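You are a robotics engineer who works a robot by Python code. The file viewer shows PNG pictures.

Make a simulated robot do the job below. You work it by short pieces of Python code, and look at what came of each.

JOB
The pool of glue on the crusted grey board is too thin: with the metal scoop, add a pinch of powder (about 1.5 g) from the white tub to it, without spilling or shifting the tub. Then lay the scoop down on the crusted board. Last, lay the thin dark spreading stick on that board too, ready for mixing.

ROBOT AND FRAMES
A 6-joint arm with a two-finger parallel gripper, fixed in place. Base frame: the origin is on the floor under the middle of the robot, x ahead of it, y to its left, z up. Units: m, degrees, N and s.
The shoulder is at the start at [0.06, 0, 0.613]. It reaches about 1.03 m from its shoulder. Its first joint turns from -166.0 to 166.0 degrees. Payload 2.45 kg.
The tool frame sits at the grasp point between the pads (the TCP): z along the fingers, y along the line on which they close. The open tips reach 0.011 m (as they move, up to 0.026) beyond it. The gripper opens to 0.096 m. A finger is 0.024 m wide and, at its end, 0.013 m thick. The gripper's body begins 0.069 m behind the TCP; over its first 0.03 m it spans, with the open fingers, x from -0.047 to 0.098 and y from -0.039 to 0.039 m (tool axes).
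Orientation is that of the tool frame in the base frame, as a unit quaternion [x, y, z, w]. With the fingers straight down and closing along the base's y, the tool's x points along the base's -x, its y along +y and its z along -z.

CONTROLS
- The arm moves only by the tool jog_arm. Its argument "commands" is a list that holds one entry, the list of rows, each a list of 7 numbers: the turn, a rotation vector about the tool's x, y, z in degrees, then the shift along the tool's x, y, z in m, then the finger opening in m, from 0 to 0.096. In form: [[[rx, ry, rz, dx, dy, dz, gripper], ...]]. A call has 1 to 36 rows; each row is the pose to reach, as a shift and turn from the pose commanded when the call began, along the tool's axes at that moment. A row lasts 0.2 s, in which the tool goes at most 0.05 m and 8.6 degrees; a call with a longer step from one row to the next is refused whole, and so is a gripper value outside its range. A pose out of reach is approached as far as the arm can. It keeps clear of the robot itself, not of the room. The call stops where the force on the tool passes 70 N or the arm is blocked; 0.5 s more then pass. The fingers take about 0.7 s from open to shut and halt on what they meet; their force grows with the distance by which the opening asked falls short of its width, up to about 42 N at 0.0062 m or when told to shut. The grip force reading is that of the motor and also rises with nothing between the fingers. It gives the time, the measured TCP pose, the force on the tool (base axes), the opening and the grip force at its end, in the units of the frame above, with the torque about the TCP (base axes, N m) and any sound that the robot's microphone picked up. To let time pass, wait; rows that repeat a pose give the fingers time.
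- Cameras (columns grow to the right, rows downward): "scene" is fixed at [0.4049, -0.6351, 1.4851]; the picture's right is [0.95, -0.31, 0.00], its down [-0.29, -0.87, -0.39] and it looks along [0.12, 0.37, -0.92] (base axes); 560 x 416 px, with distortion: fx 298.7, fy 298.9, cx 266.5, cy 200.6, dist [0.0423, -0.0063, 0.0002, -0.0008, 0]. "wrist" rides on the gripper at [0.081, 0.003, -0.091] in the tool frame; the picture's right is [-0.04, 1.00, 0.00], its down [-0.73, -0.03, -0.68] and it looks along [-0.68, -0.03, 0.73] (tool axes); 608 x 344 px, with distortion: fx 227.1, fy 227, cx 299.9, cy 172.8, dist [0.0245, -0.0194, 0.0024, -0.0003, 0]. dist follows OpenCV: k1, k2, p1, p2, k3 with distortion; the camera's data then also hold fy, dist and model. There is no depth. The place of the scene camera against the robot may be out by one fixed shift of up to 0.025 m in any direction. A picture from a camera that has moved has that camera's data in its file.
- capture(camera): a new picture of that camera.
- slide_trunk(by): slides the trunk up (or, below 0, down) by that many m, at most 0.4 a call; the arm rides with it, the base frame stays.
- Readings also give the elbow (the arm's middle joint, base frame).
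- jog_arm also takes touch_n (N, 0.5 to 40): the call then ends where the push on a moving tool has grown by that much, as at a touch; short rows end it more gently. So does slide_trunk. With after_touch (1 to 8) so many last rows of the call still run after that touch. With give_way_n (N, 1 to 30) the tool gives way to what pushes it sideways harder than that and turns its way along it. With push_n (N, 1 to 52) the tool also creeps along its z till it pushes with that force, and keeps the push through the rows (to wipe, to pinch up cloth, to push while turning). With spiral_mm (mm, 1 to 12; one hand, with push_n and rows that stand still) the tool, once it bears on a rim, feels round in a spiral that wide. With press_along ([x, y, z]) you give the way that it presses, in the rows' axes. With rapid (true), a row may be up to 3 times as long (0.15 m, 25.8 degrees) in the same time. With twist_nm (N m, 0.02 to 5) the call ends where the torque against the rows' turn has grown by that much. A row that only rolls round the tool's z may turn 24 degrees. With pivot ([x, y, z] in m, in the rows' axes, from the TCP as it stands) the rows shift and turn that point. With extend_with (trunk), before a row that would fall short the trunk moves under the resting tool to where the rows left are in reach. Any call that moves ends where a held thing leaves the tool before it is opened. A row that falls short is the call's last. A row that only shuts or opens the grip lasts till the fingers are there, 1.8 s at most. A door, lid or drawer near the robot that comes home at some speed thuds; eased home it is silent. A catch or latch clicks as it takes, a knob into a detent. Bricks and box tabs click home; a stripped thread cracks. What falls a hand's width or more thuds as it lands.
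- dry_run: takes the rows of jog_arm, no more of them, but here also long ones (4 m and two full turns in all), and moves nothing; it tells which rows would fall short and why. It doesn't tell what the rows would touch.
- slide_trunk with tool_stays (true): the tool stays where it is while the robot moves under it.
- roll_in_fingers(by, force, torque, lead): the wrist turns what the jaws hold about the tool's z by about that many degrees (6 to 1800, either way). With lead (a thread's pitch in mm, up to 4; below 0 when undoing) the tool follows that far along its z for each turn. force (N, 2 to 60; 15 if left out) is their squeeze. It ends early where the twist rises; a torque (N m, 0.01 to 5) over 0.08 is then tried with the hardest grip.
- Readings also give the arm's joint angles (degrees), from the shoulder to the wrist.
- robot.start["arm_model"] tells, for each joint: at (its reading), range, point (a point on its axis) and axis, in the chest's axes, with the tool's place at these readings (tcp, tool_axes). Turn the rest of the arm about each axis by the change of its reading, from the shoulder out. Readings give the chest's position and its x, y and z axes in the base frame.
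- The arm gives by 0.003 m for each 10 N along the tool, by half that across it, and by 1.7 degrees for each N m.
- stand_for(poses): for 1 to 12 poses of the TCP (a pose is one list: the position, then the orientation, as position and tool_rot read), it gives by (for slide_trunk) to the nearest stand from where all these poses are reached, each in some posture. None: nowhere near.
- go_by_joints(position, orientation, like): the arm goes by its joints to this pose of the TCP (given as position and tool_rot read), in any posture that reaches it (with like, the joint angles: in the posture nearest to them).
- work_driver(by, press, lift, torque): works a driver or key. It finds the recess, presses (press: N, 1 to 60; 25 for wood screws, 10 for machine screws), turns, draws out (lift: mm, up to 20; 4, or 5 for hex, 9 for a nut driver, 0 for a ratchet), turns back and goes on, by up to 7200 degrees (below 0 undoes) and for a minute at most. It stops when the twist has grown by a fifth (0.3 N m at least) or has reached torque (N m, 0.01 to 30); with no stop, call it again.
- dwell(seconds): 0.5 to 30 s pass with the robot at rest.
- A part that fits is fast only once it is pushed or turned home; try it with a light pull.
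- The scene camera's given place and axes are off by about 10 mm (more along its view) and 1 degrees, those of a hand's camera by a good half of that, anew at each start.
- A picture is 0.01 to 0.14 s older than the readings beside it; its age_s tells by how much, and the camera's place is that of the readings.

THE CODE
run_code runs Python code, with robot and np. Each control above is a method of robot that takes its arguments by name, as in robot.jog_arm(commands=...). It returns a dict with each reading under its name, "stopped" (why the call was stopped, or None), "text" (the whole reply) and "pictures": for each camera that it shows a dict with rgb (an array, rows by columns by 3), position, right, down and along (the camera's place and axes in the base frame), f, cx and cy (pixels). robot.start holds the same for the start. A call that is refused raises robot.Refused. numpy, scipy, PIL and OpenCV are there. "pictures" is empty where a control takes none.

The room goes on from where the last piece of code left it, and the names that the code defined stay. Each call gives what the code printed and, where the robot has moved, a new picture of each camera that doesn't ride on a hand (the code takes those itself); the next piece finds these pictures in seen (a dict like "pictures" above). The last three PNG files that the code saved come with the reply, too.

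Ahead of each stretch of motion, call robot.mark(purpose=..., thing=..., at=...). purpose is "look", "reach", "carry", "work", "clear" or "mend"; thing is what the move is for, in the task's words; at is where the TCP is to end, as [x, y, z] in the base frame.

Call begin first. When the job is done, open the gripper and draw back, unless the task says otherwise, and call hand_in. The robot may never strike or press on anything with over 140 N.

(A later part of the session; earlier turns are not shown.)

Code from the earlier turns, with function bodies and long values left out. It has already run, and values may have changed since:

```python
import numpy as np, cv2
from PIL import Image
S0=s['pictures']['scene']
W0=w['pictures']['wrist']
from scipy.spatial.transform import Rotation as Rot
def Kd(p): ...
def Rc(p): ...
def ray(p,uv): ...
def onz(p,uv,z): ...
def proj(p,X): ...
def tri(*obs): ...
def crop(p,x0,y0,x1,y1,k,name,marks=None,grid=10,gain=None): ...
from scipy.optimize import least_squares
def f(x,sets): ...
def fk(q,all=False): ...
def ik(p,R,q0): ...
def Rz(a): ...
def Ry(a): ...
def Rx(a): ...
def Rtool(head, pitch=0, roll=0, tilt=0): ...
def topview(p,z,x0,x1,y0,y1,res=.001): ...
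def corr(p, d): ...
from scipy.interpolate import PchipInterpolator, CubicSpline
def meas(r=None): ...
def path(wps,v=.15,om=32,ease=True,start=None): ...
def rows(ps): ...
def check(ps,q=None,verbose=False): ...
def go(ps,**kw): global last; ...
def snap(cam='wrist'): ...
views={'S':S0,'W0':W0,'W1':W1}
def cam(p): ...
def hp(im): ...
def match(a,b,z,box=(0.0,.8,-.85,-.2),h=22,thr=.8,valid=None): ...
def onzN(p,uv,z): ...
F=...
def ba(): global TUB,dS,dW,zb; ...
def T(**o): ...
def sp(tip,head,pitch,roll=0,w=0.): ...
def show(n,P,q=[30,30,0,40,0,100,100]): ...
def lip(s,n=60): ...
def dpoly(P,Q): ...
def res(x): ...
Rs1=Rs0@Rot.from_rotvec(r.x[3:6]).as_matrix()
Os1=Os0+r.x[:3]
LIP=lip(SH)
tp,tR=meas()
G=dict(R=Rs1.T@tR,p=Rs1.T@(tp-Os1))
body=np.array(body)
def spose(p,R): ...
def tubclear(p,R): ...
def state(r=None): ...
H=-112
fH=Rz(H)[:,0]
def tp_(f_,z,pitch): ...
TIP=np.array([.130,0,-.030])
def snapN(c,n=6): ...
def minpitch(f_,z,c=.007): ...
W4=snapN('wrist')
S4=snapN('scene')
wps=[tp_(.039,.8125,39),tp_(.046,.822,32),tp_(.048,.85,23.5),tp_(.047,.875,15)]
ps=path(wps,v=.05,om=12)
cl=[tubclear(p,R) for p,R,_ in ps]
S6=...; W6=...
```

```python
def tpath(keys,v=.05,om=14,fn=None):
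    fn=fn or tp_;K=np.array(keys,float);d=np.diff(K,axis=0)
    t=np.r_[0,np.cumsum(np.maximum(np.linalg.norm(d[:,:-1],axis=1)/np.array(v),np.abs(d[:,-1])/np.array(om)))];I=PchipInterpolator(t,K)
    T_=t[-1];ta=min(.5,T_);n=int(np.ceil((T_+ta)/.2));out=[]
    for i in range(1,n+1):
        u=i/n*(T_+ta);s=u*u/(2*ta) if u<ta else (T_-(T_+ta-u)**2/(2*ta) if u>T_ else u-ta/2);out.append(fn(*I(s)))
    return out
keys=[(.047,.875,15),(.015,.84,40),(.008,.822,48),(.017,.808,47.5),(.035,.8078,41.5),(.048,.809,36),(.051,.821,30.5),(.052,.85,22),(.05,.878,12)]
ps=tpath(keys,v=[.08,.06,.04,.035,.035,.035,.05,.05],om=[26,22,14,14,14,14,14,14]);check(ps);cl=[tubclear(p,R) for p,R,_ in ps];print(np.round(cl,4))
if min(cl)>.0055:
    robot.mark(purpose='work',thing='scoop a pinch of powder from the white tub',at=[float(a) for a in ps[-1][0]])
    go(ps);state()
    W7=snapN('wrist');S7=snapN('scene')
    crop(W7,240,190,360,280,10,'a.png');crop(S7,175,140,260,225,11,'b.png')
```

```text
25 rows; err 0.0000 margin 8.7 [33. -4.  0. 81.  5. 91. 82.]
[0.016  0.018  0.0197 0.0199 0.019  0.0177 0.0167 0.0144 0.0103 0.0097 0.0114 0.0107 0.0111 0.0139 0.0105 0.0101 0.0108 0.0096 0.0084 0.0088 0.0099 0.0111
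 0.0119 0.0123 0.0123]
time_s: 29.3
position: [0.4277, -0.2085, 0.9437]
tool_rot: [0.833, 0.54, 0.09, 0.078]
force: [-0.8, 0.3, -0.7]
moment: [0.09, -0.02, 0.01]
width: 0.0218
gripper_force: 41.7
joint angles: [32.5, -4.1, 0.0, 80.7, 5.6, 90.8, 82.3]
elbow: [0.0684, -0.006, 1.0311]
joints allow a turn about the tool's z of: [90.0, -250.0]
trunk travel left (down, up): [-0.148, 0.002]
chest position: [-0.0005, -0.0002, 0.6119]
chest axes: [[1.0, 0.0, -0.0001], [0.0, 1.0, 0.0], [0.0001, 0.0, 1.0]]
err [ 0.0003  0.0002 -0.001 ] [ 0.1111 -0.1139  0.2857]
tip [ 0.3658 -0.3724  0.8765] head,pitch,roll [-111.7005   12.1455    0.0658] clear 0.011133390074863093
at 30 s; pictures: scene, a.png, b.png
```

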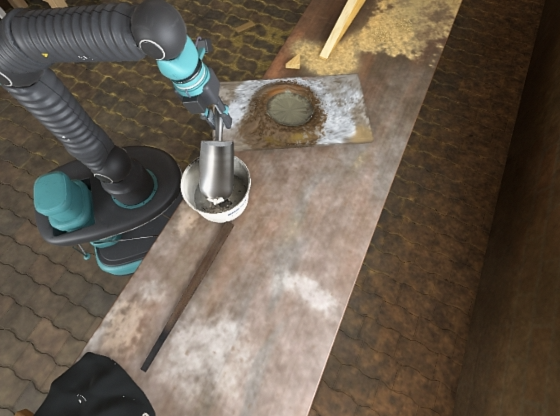

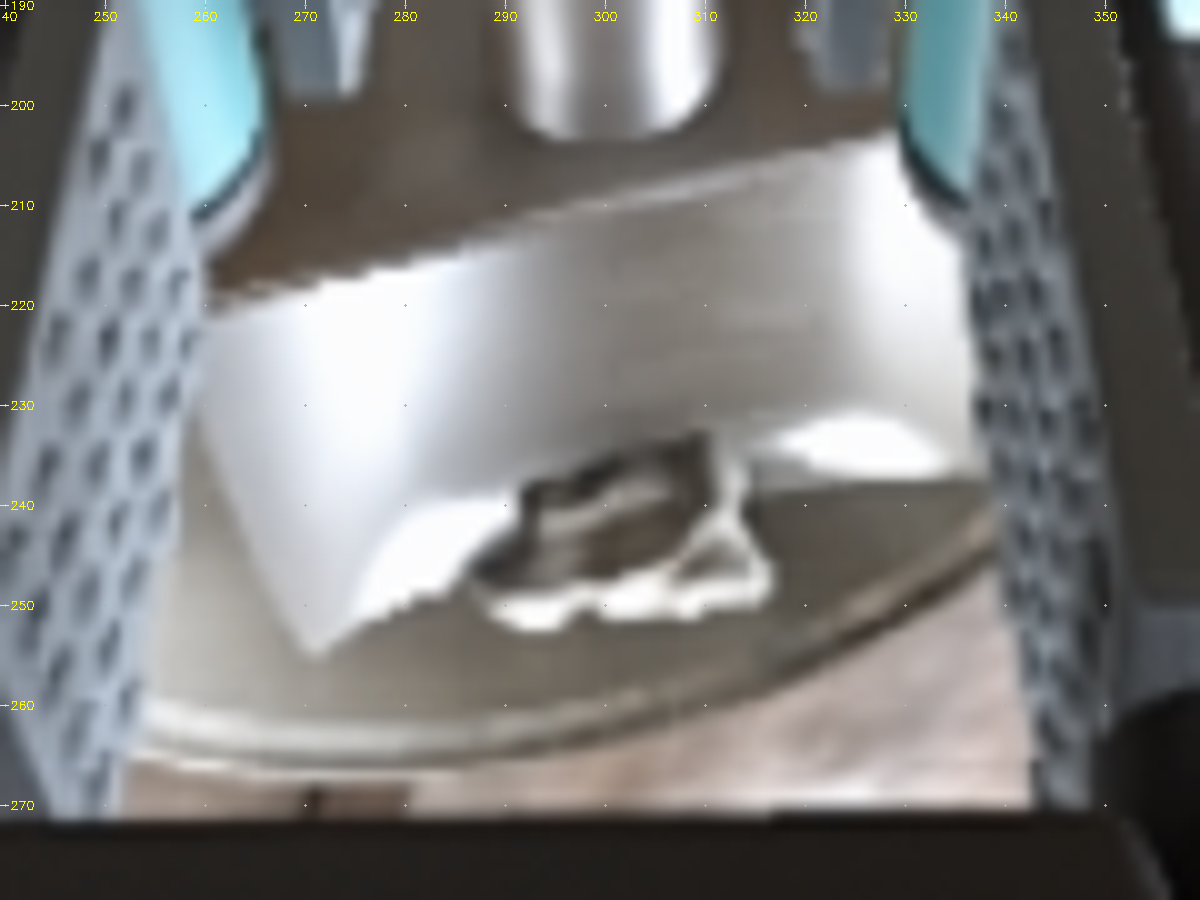

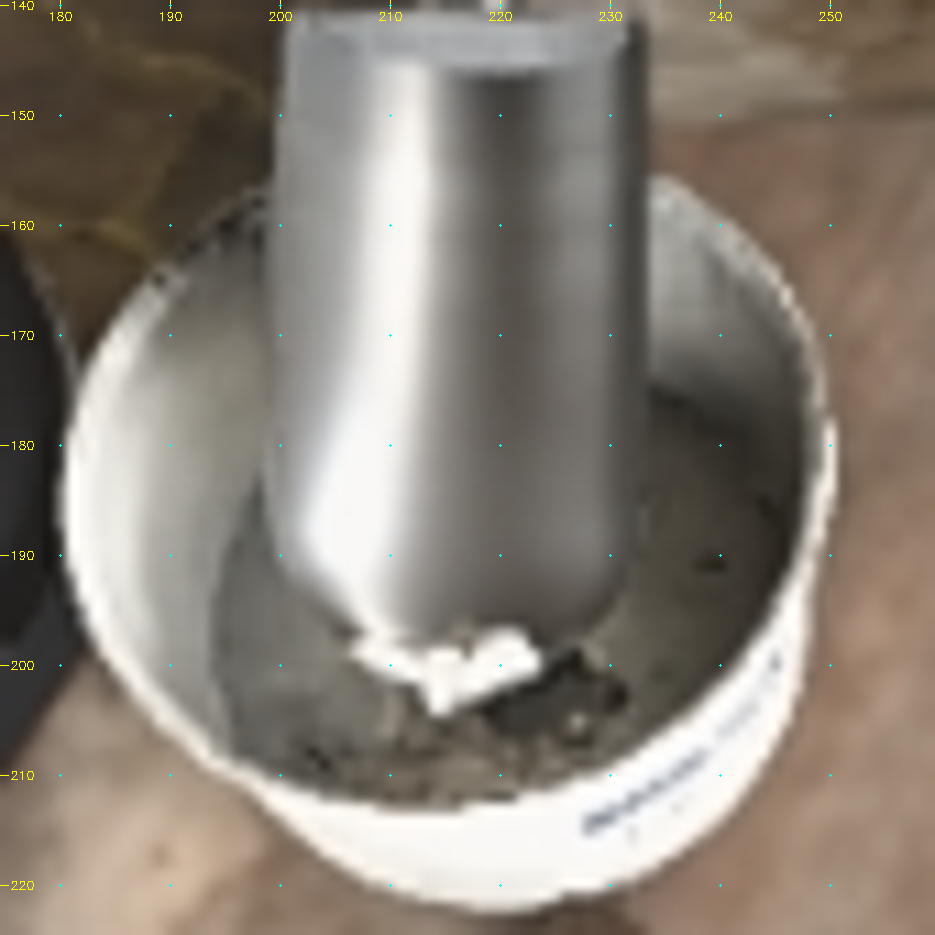

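```python
W7=snapN('wrist',16);S7=snapN('scene',10)
def shift(A,B,box):
    x0,y0,x1,y1=box;a=A['rgb'].astype('f4').mean(2);b=B['rgb'].astype('f4').mean(2);s=6
    m=cv2.matchTemplate(b[y0-s:y1+s,x0-s:x1+s],a[y0:y1,x0:x1],cv2.TM_CCOEFF_NORMED);_,mv,_,(j,i)=cv2.minMaxLoc(m)
    di=.5*(m[i-1,j]-m[i+1,j])/(m[i-1,j]-2*mv+m[i+1,j]);dj=.5*(m[i,j-1]-m[i,j+1])/(m[i,j-1]-2*mv+m[i,j+1]);return np.array([j+dj-s,i+di-s]),mv
for n,box,z in (('tub',(192,208,246,226),.82),('label',(226,194,250,216),.85),('stick',(135,350,165,378),.803)):
    d,mv=shift(S6,S7,box);c=np.array([box[0]+box[2],box[1]+box[3]])/2;print(n,d,mv,onz(cam(S0),c+d,z)-onz(cam(S0),c,z))
O,Rs=spose(*meas());P=LIP@Rs.T+O
crop(W7,278,222,326,260,24,'a.png',grid=5);crop(S7,198,188,234,212,30,'b.png',grid=5,gain=1.6,marks=proj(cam(S7),P));crop(W6,278,222,326,260,24,'c.png',grid=5)
print((O+Rs@TIP-cam(W7)['position'])@Rc(cam(W7)),(O+Rs@TIP-cam(S7)['position'])@Rc(cam(S7)))
print(robot.capture(camera='scene').keys())
```

```text
tub [-0.2338  2.0529] 0.9759120345115662 [-0.0019 -0.0047  0.    ]
label [-0.0749  1.9702] 0.981417179107666 [-0.0016 -0.0046  0.    ]
stick [-1.9405  1.8379] 0.9839064478874207 [-0.0041 -0.0018  0.    ]
[0.0002 0.0853 0.2864] [-0.1131  0.0025  0.6536]
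dict_keys(['stopped', 'text', 'taken', 'pictures'])
at 30 s; pictures: a.png, b.png, c.png
```

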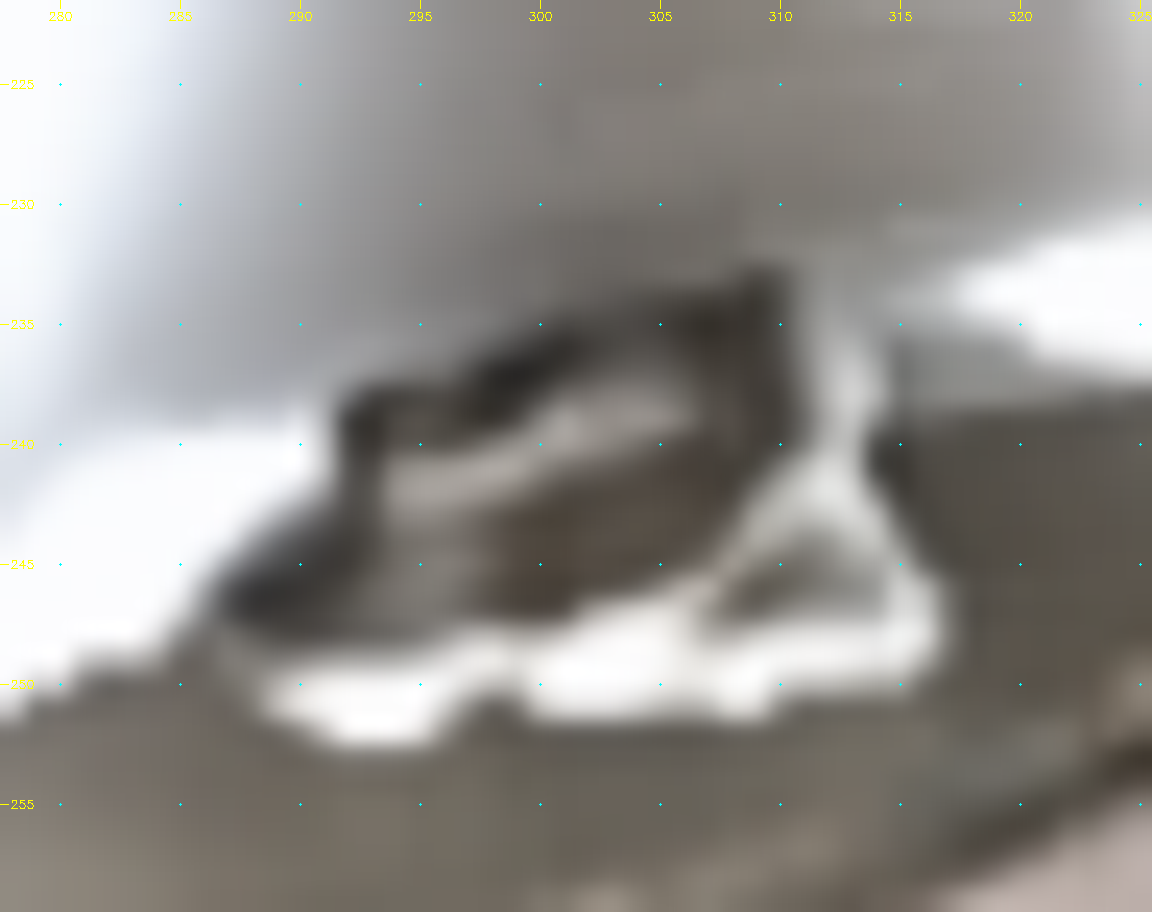

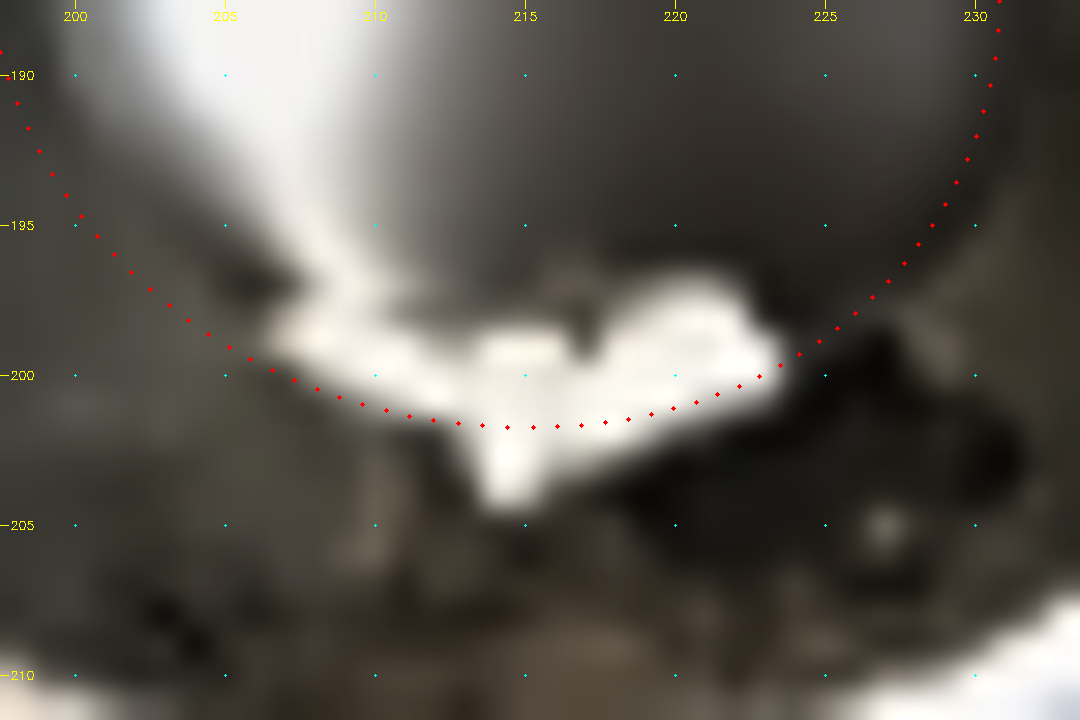

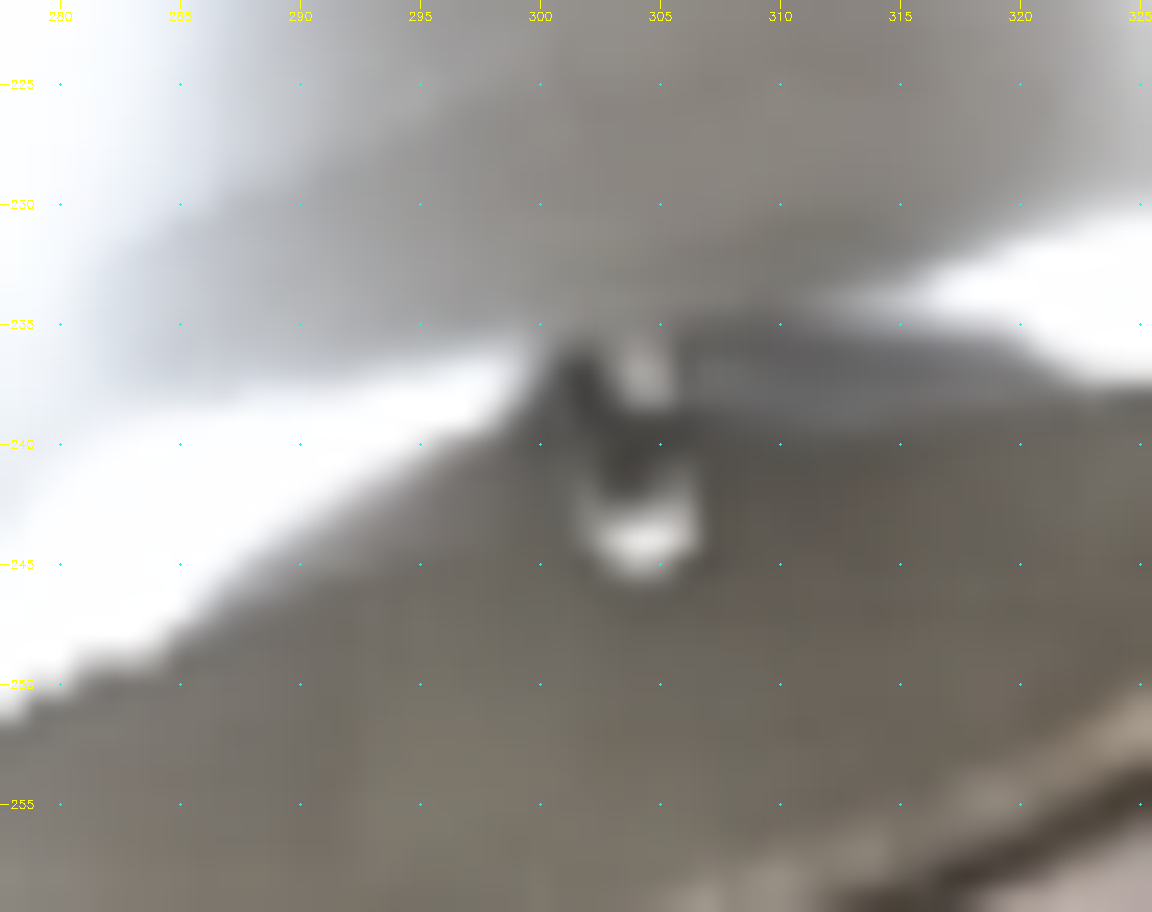

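```python
TUB0=TUB.copy();TUB=TUB+np.array([-.0018,-.0047,0,0])
keys=[(.045,.878,12),(.042,.905,0),(.03,.952,-20)]
ps=tpath(keys,v=.06,om=18);check(ps);cl=[tubclear(p,R) for p,R,_ in ps];print(np.round(cl,4))
if min(cl)>.0065:
    robot.mark(purpose='carry',thing='pinch of powder in the scoop',at=[float(a) for a in ps[-1][0]])
    go(ps);state()
    W8=snapN('wrist',12);S8=snapN('scene')
    O,Rs=spose(*meas());P=LIP@Rs.T+O
    crop(W8,255,200,345,265,13,'a.png');crop(S8,175,140,260,225,11,'b.png');crop(W8,0,0,608,344,2,'c.png',grid=40)
```

```text
12 rows; err 0.0000 margin 24.2 [ 11.  -6.   0.  91. -30.  86.  99.]
[0.0114 0.0115 0.0118 0.0124 0.0132 0.0141 0.0151 0.0163 0.0177 0.019  0.0198 0.0201]
time_s: 32.6
position: [0.4362, -0.1871, 0.9153]
tool_rot: [0.791, 0.548, -0.137, 0.235]
force: [0.1, 0.1, -1.5]
moment: [0.05, -0.06, 0.0]
width: 0.0218
gripper_force: 42.0
joint angles: [11.1, -6.2, 0.0, 91.1, -30.3, 86.4, 99.0]
elbow: [0.0545, 0.0019, 1.0326]
joints allow a turn about the tool's z of: [70.0, -270.0]
trunk travel left (down, up): [-0.148, 0.002]
chest position: [-0.0006, -0.0002, 0.6119]
chest axes: [[1.0, 0.0, -0.0001], [0.0, 1.0, 0.0], [0.0001, 0.0, 1.0]]
err [-0.0002 -0.0003 -0.0003] [-0.0688 -0.2635  0.0848]
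tip [ 0.3702 -0.359   0.9516] head,pitch,roll [-112.0134  -19.9651    0.2873] clear 0.019582748676635495
at 33 s; pictures: scene, a.png, b.png, c.png
```

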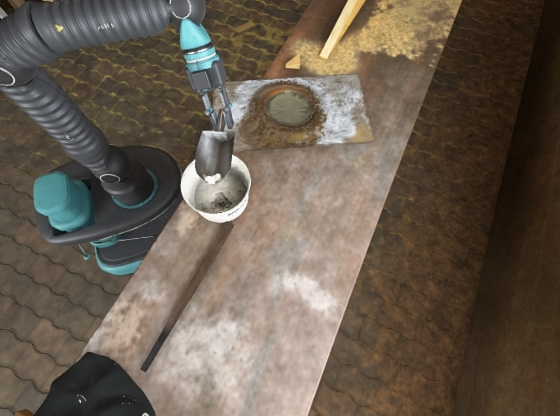

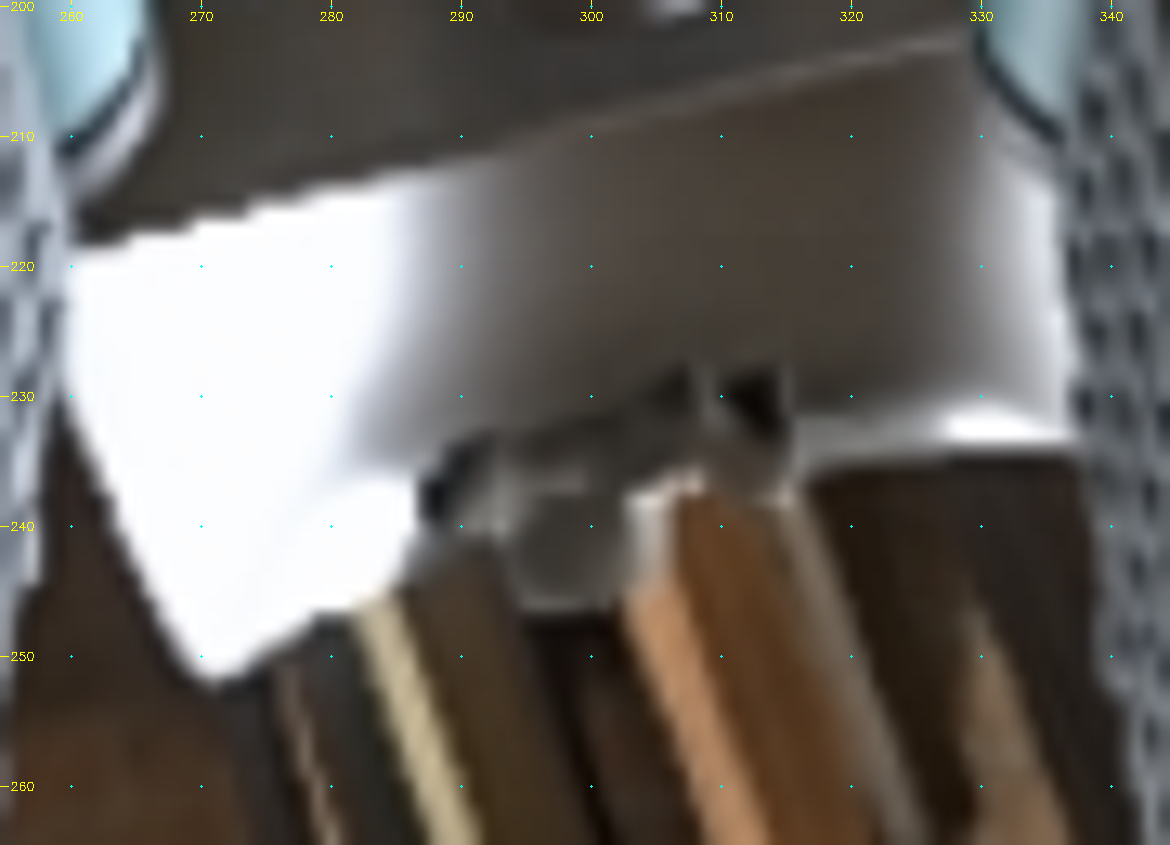

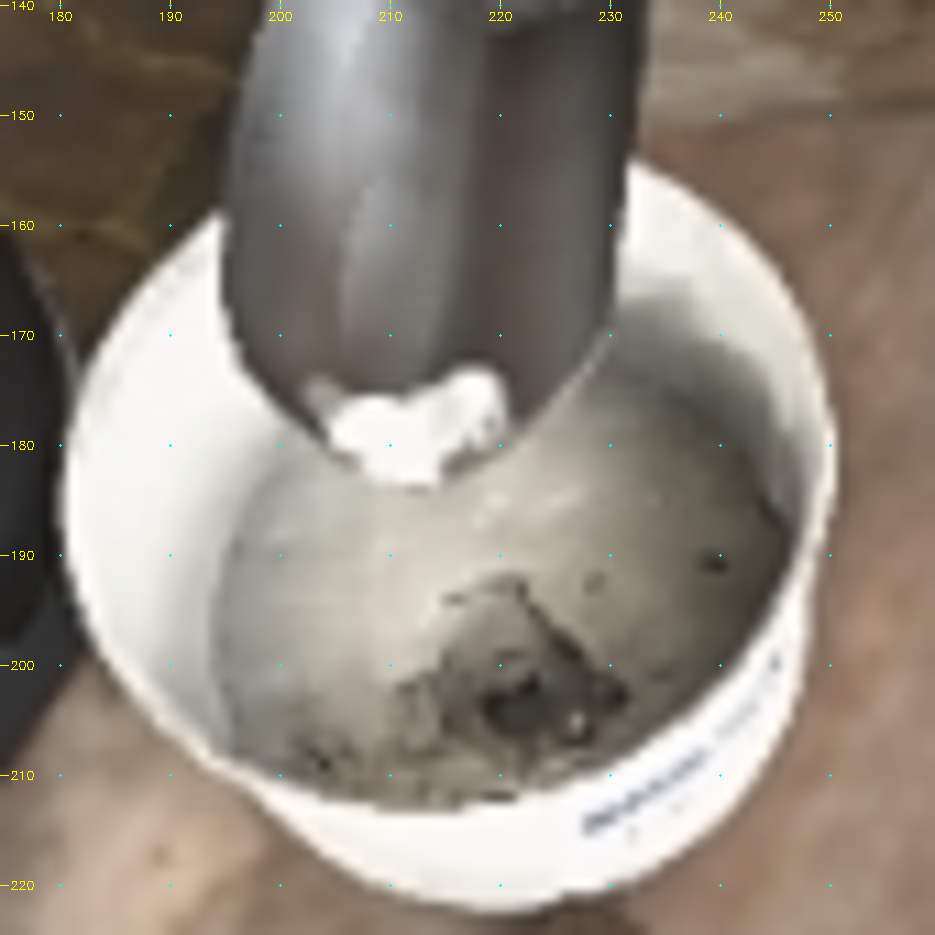

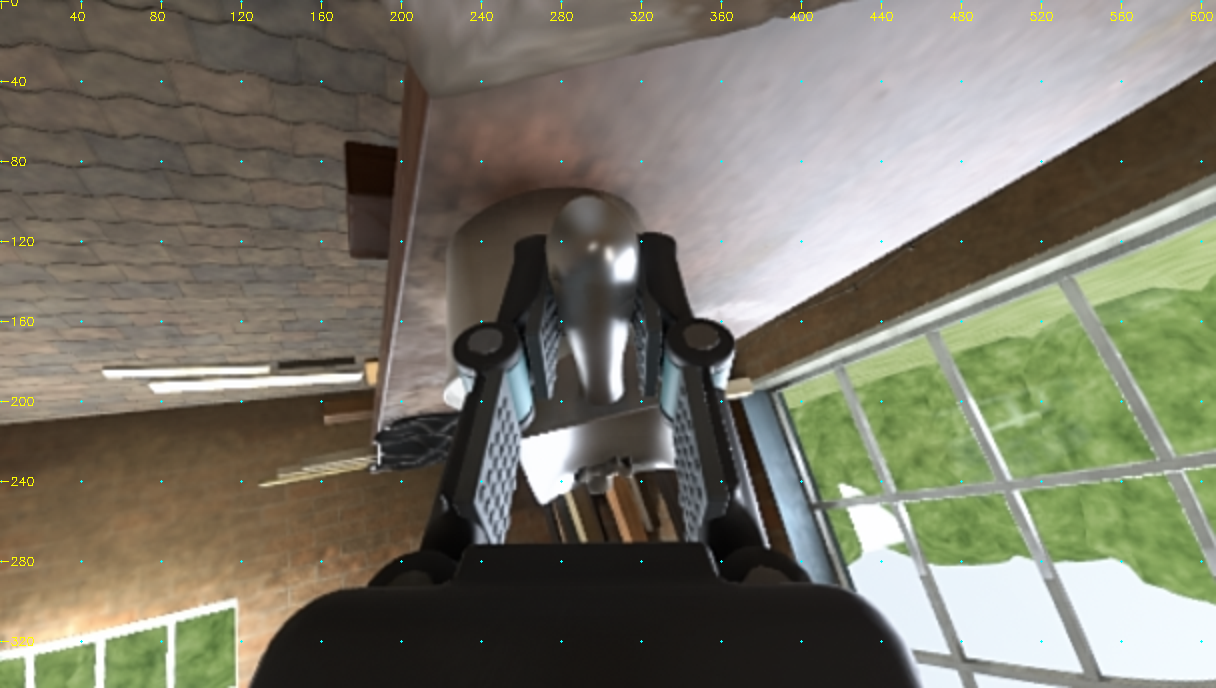

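```python
poolS=[(266,108),(269,98),(277,92.5),(288,90),(300,93),(309,100),(313,110),(309,119),(300,124.5),(290,125.5),(278,123),(270,116)]
PP=onzN(cam(S0),poolS,.81);r=least_squares(lambda x:np.hypot(*(PP[:,:2]-x[:2]).T)-x[2],[.63,-.13,.06]);POOL=r.x;print(POOL)
H2=-103;f2=Rz(H2)[:,0];pt=np.r_[POOL[:2],0]-f2*.004
wps=[sp([.49,-.28,.94],-108,-12),sp(pt+[0,0,.855],H2,10)]
ps=path(wps,v=.12,om=18);check(ps);cl=[tubclear(p,R) for p,R,_ in ps];print(np.round(cl,4));print(robot.dry_run(commands=[rows(ps)])['text'])
if min(cl)>.012:
    robot.mark(purpose='carry',thing='pinch of powder to the pool of glue',at=[float(a) for a in ps[-1][0]])
    go(ps);state()
    W9=snapN('wrist',3);S9=snapN('scene',2)
    O,Rs=spose(*meas());P=LIP@Rs.T+O
    crop(W9,255,200,345,265,13,'a.png');crop(S9,170,40,390,230,6,'b.png',marks=proj(cam(S9),P[::4]));crop(W9,0,0,608,344,3,'c.png',grid=20)
```

```text
[ 0.6344 -0.1358  0.063 ]
17 rows; err 0.0000 margin 19.2 [ -5.  25.   0.  47.  -3.  95. 109.]
[0.0219 0.0272 0.0355 0.0436 0.0498 0.0559 0.0623 0.0716 0.0855 0.1029 0.123  0.1448 0.1681 0.1929 0.2171 0.2325 0.2378]
every row is in reach
time_s: 36.7
position: [0.6698, 0.0418, 0.9136]
tool_rot: [0.787, 0.606, 0.081, 0.082]
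force: [1.1, -0.1, -1.1]
moment: [0.05, -0.01, -0.01]
width: 0.0218
gripper_force: 41.7
joint angles: [-4.9, 24.4, 0.0, 47.9, -2.8, 94.7, 109.2]
elbow: [0.2674, 0.02, 0.9767]
joints allow a turn about the tool's z of: [60.0, -280.0]
trunk travel left (down, up): [-0.148, 0.002]
chest position: [-0.0005, -0.0002, 0.6119]
chest axes: [[1.0, 0.0, -0.0002], [0.0, 1.0, -0.0001], [0.0002, 0.0001, 1.0]]
err [-0.0024 -0.     -0.0019] [-0.0029  0.0314  0.324 ]
tip [ 0.6338 -0.1321  0.8531] head,pitch,roll [-102.6813    9.9902   -0.0304] clear 0.23659704998226186
at 37 s; pictures: scene, a.png, b.png, c.png
```

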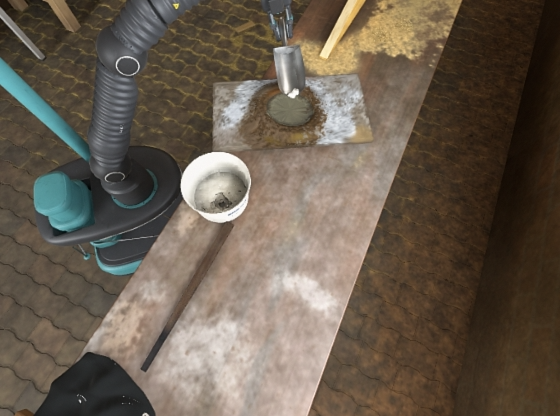

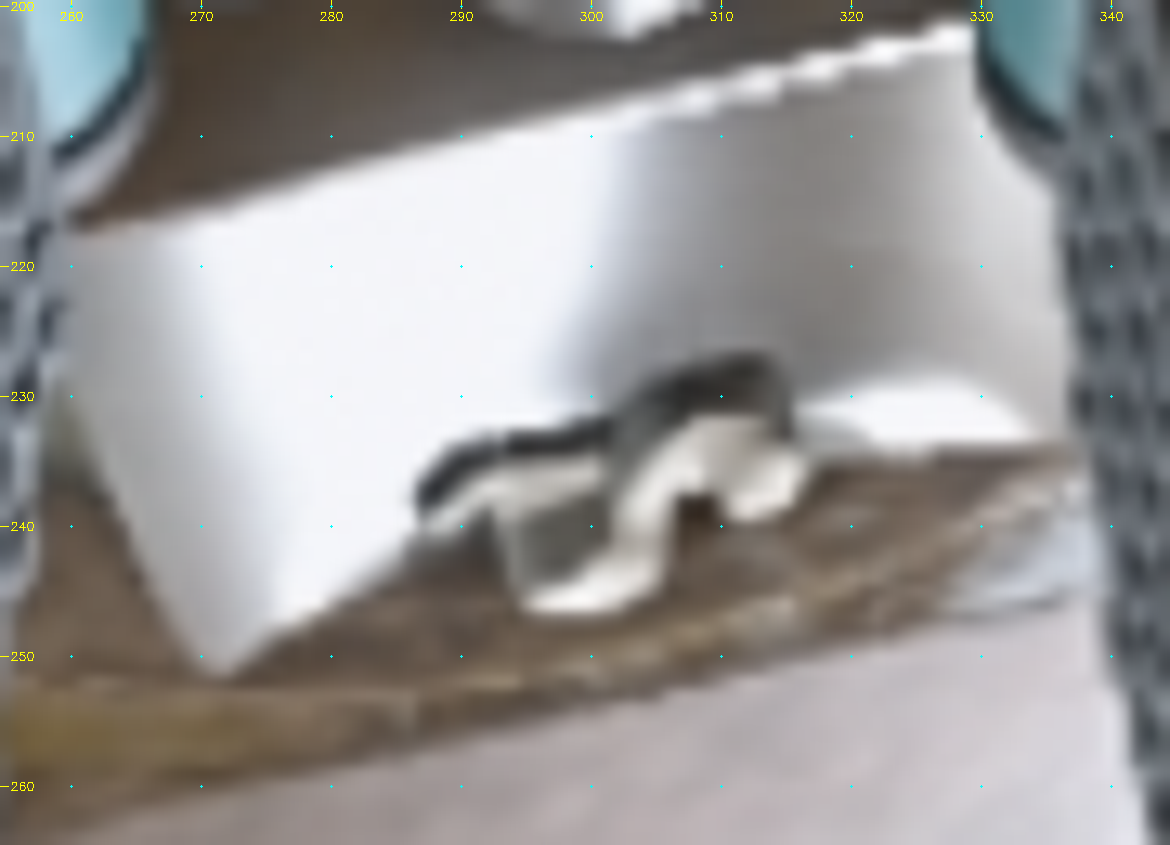

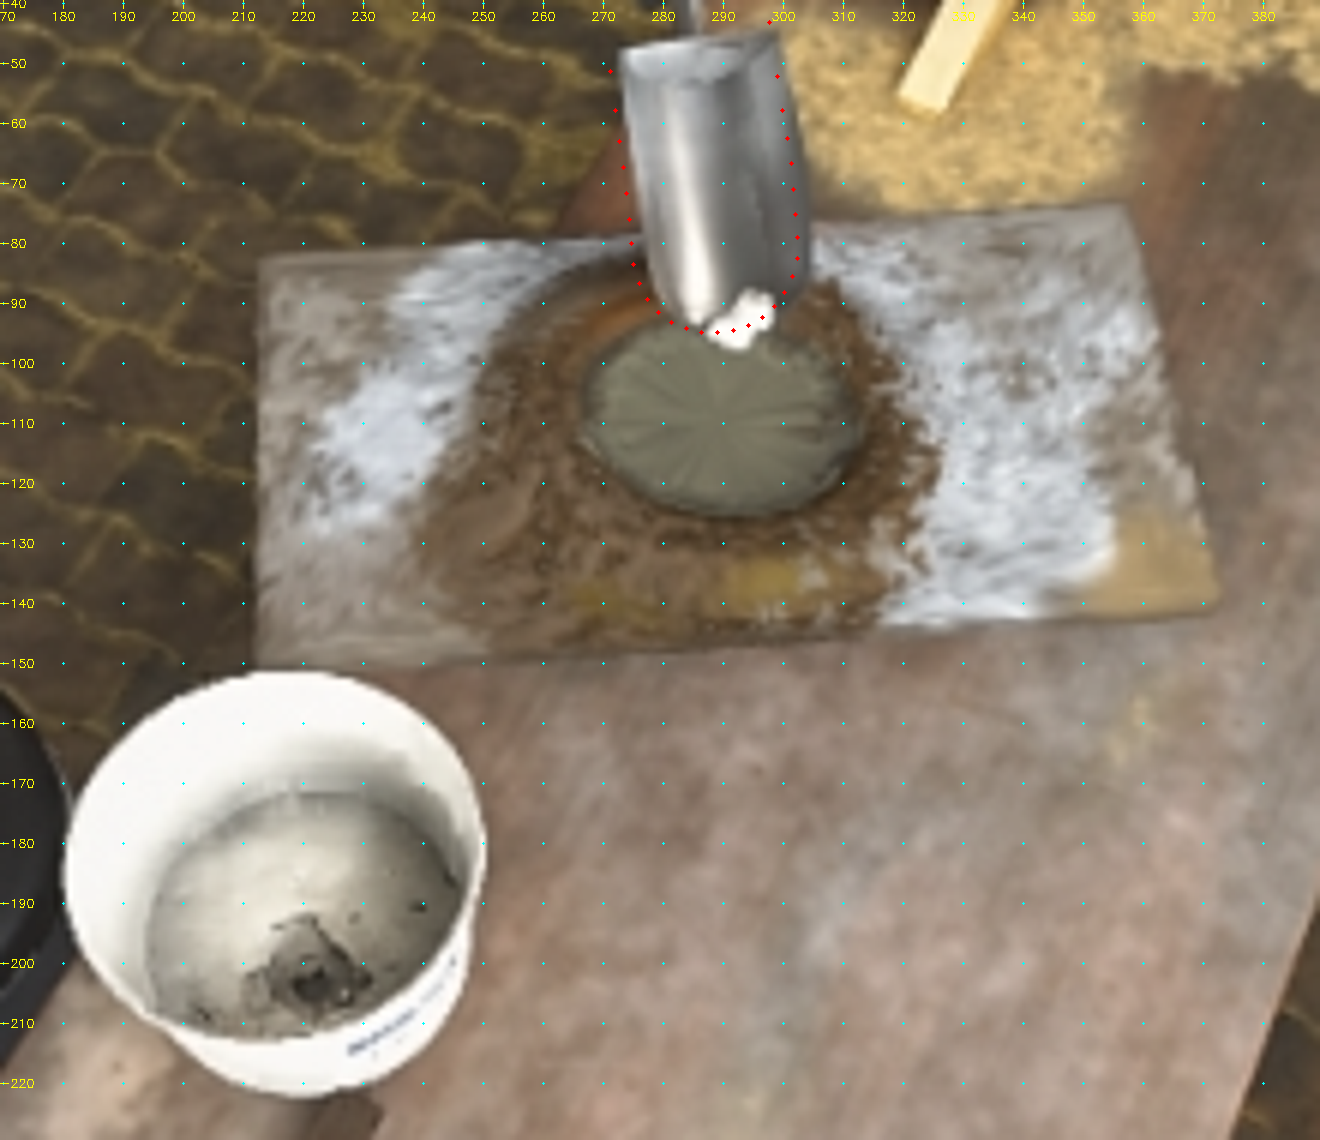

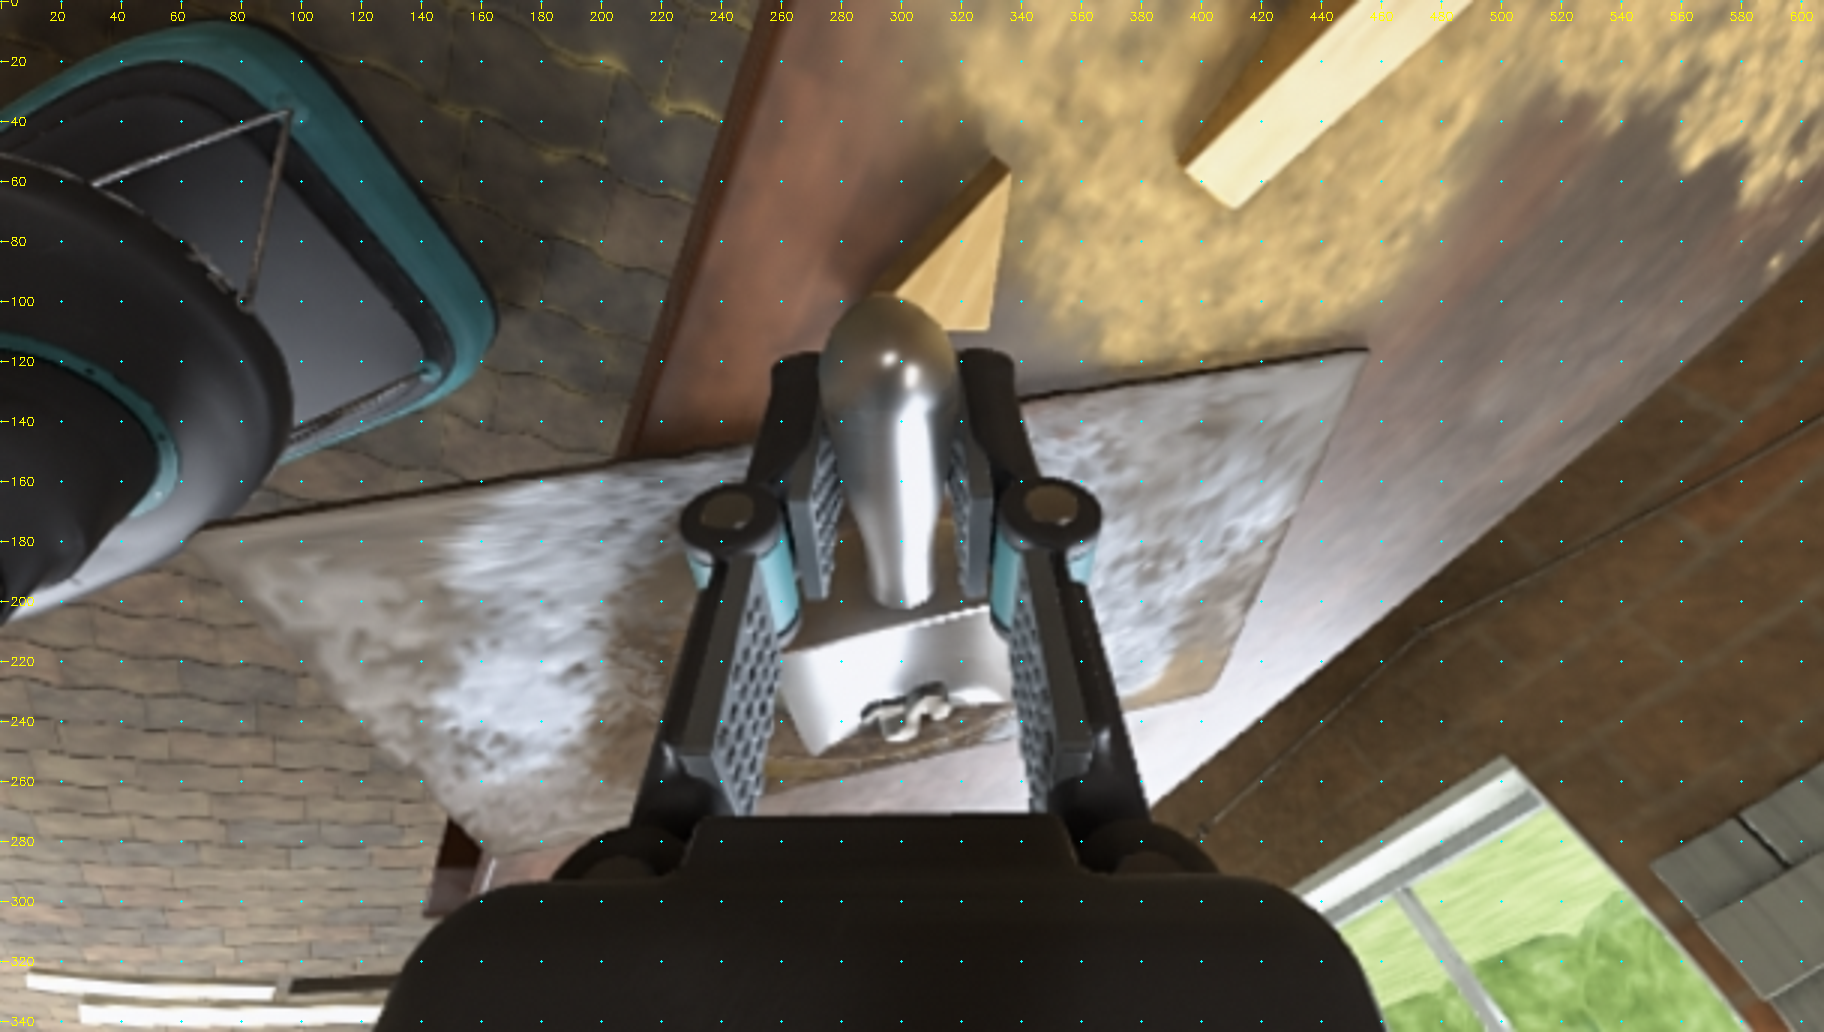

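```python
views['W9']=W9
F['bcorner']['W9']=(403.5,229.5)
F['bFR']={'S':(357.3,73.5),'W9':(456,116.5)}
F['bFL']={'S':(212.7,82),'W9':(58,176.5)}
F['triA']={'S':(299.7,54.3),'W9':(336.3,56.5)}
F['plank']={'S':(319.5,55.5),'W9':(394.5,57)}
for k,o in F.items(): print(k,T(**o))
poolW0=[(357,256),(362,250),(372,245),(385,242),(397,241.5),(360,262),(370,265.5),(382,266)]
r=least_squares(f,[.63,-.135,.81,.063],args=([(cam(S0),poolS),(cam(W0),poolW0)],));print('pool',r.x,np.abs(r.fun).max())
Image.fromarray(np.vstack([np.hstack([topview(cam(v),.805,.36,.90,-.34,.06,.0006) for v in vs]) for vs in ((S0,W0),(W9,W4))])).save('a.png')
crop(W4,0,0,608,344,3,'b.png',grid=20)
```

```text
stickdark (array([ 0.1404, -0.6351,  0.8023]), [0.0001, 0.0004, 0.0004])
tubspot (array([ 0.4288, -0.3315,  0.8181]), [0.0014, 0.0023, 0.0012])
chip (array([ 0.882 ,  1.2652, -0.0017]), [0.0004, 0.0004])
bcorner (array([ 0.8054, -0.3065,  0.8018]), [0.0004, 0.0002, 0.0002])
bFR (array([ 0.8706, -0.0805,  0.8   ]), [0.0001, 0.0001])
bFL (array([0.4572, 0.0366, 0.8014]), [0.002, 0.002])
triA (array([0.7356, 0.0442, 0.8061]), [0.0011, 0.0011])
plank (array([0.7915, 0.022 , 0.8023]), [0.0016, 0.0016])
pool [ 0.6333 -0.1379  0.8131  0.0631] 0.004187596609924571
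at 37 s; pictures: a.png, b.png
```

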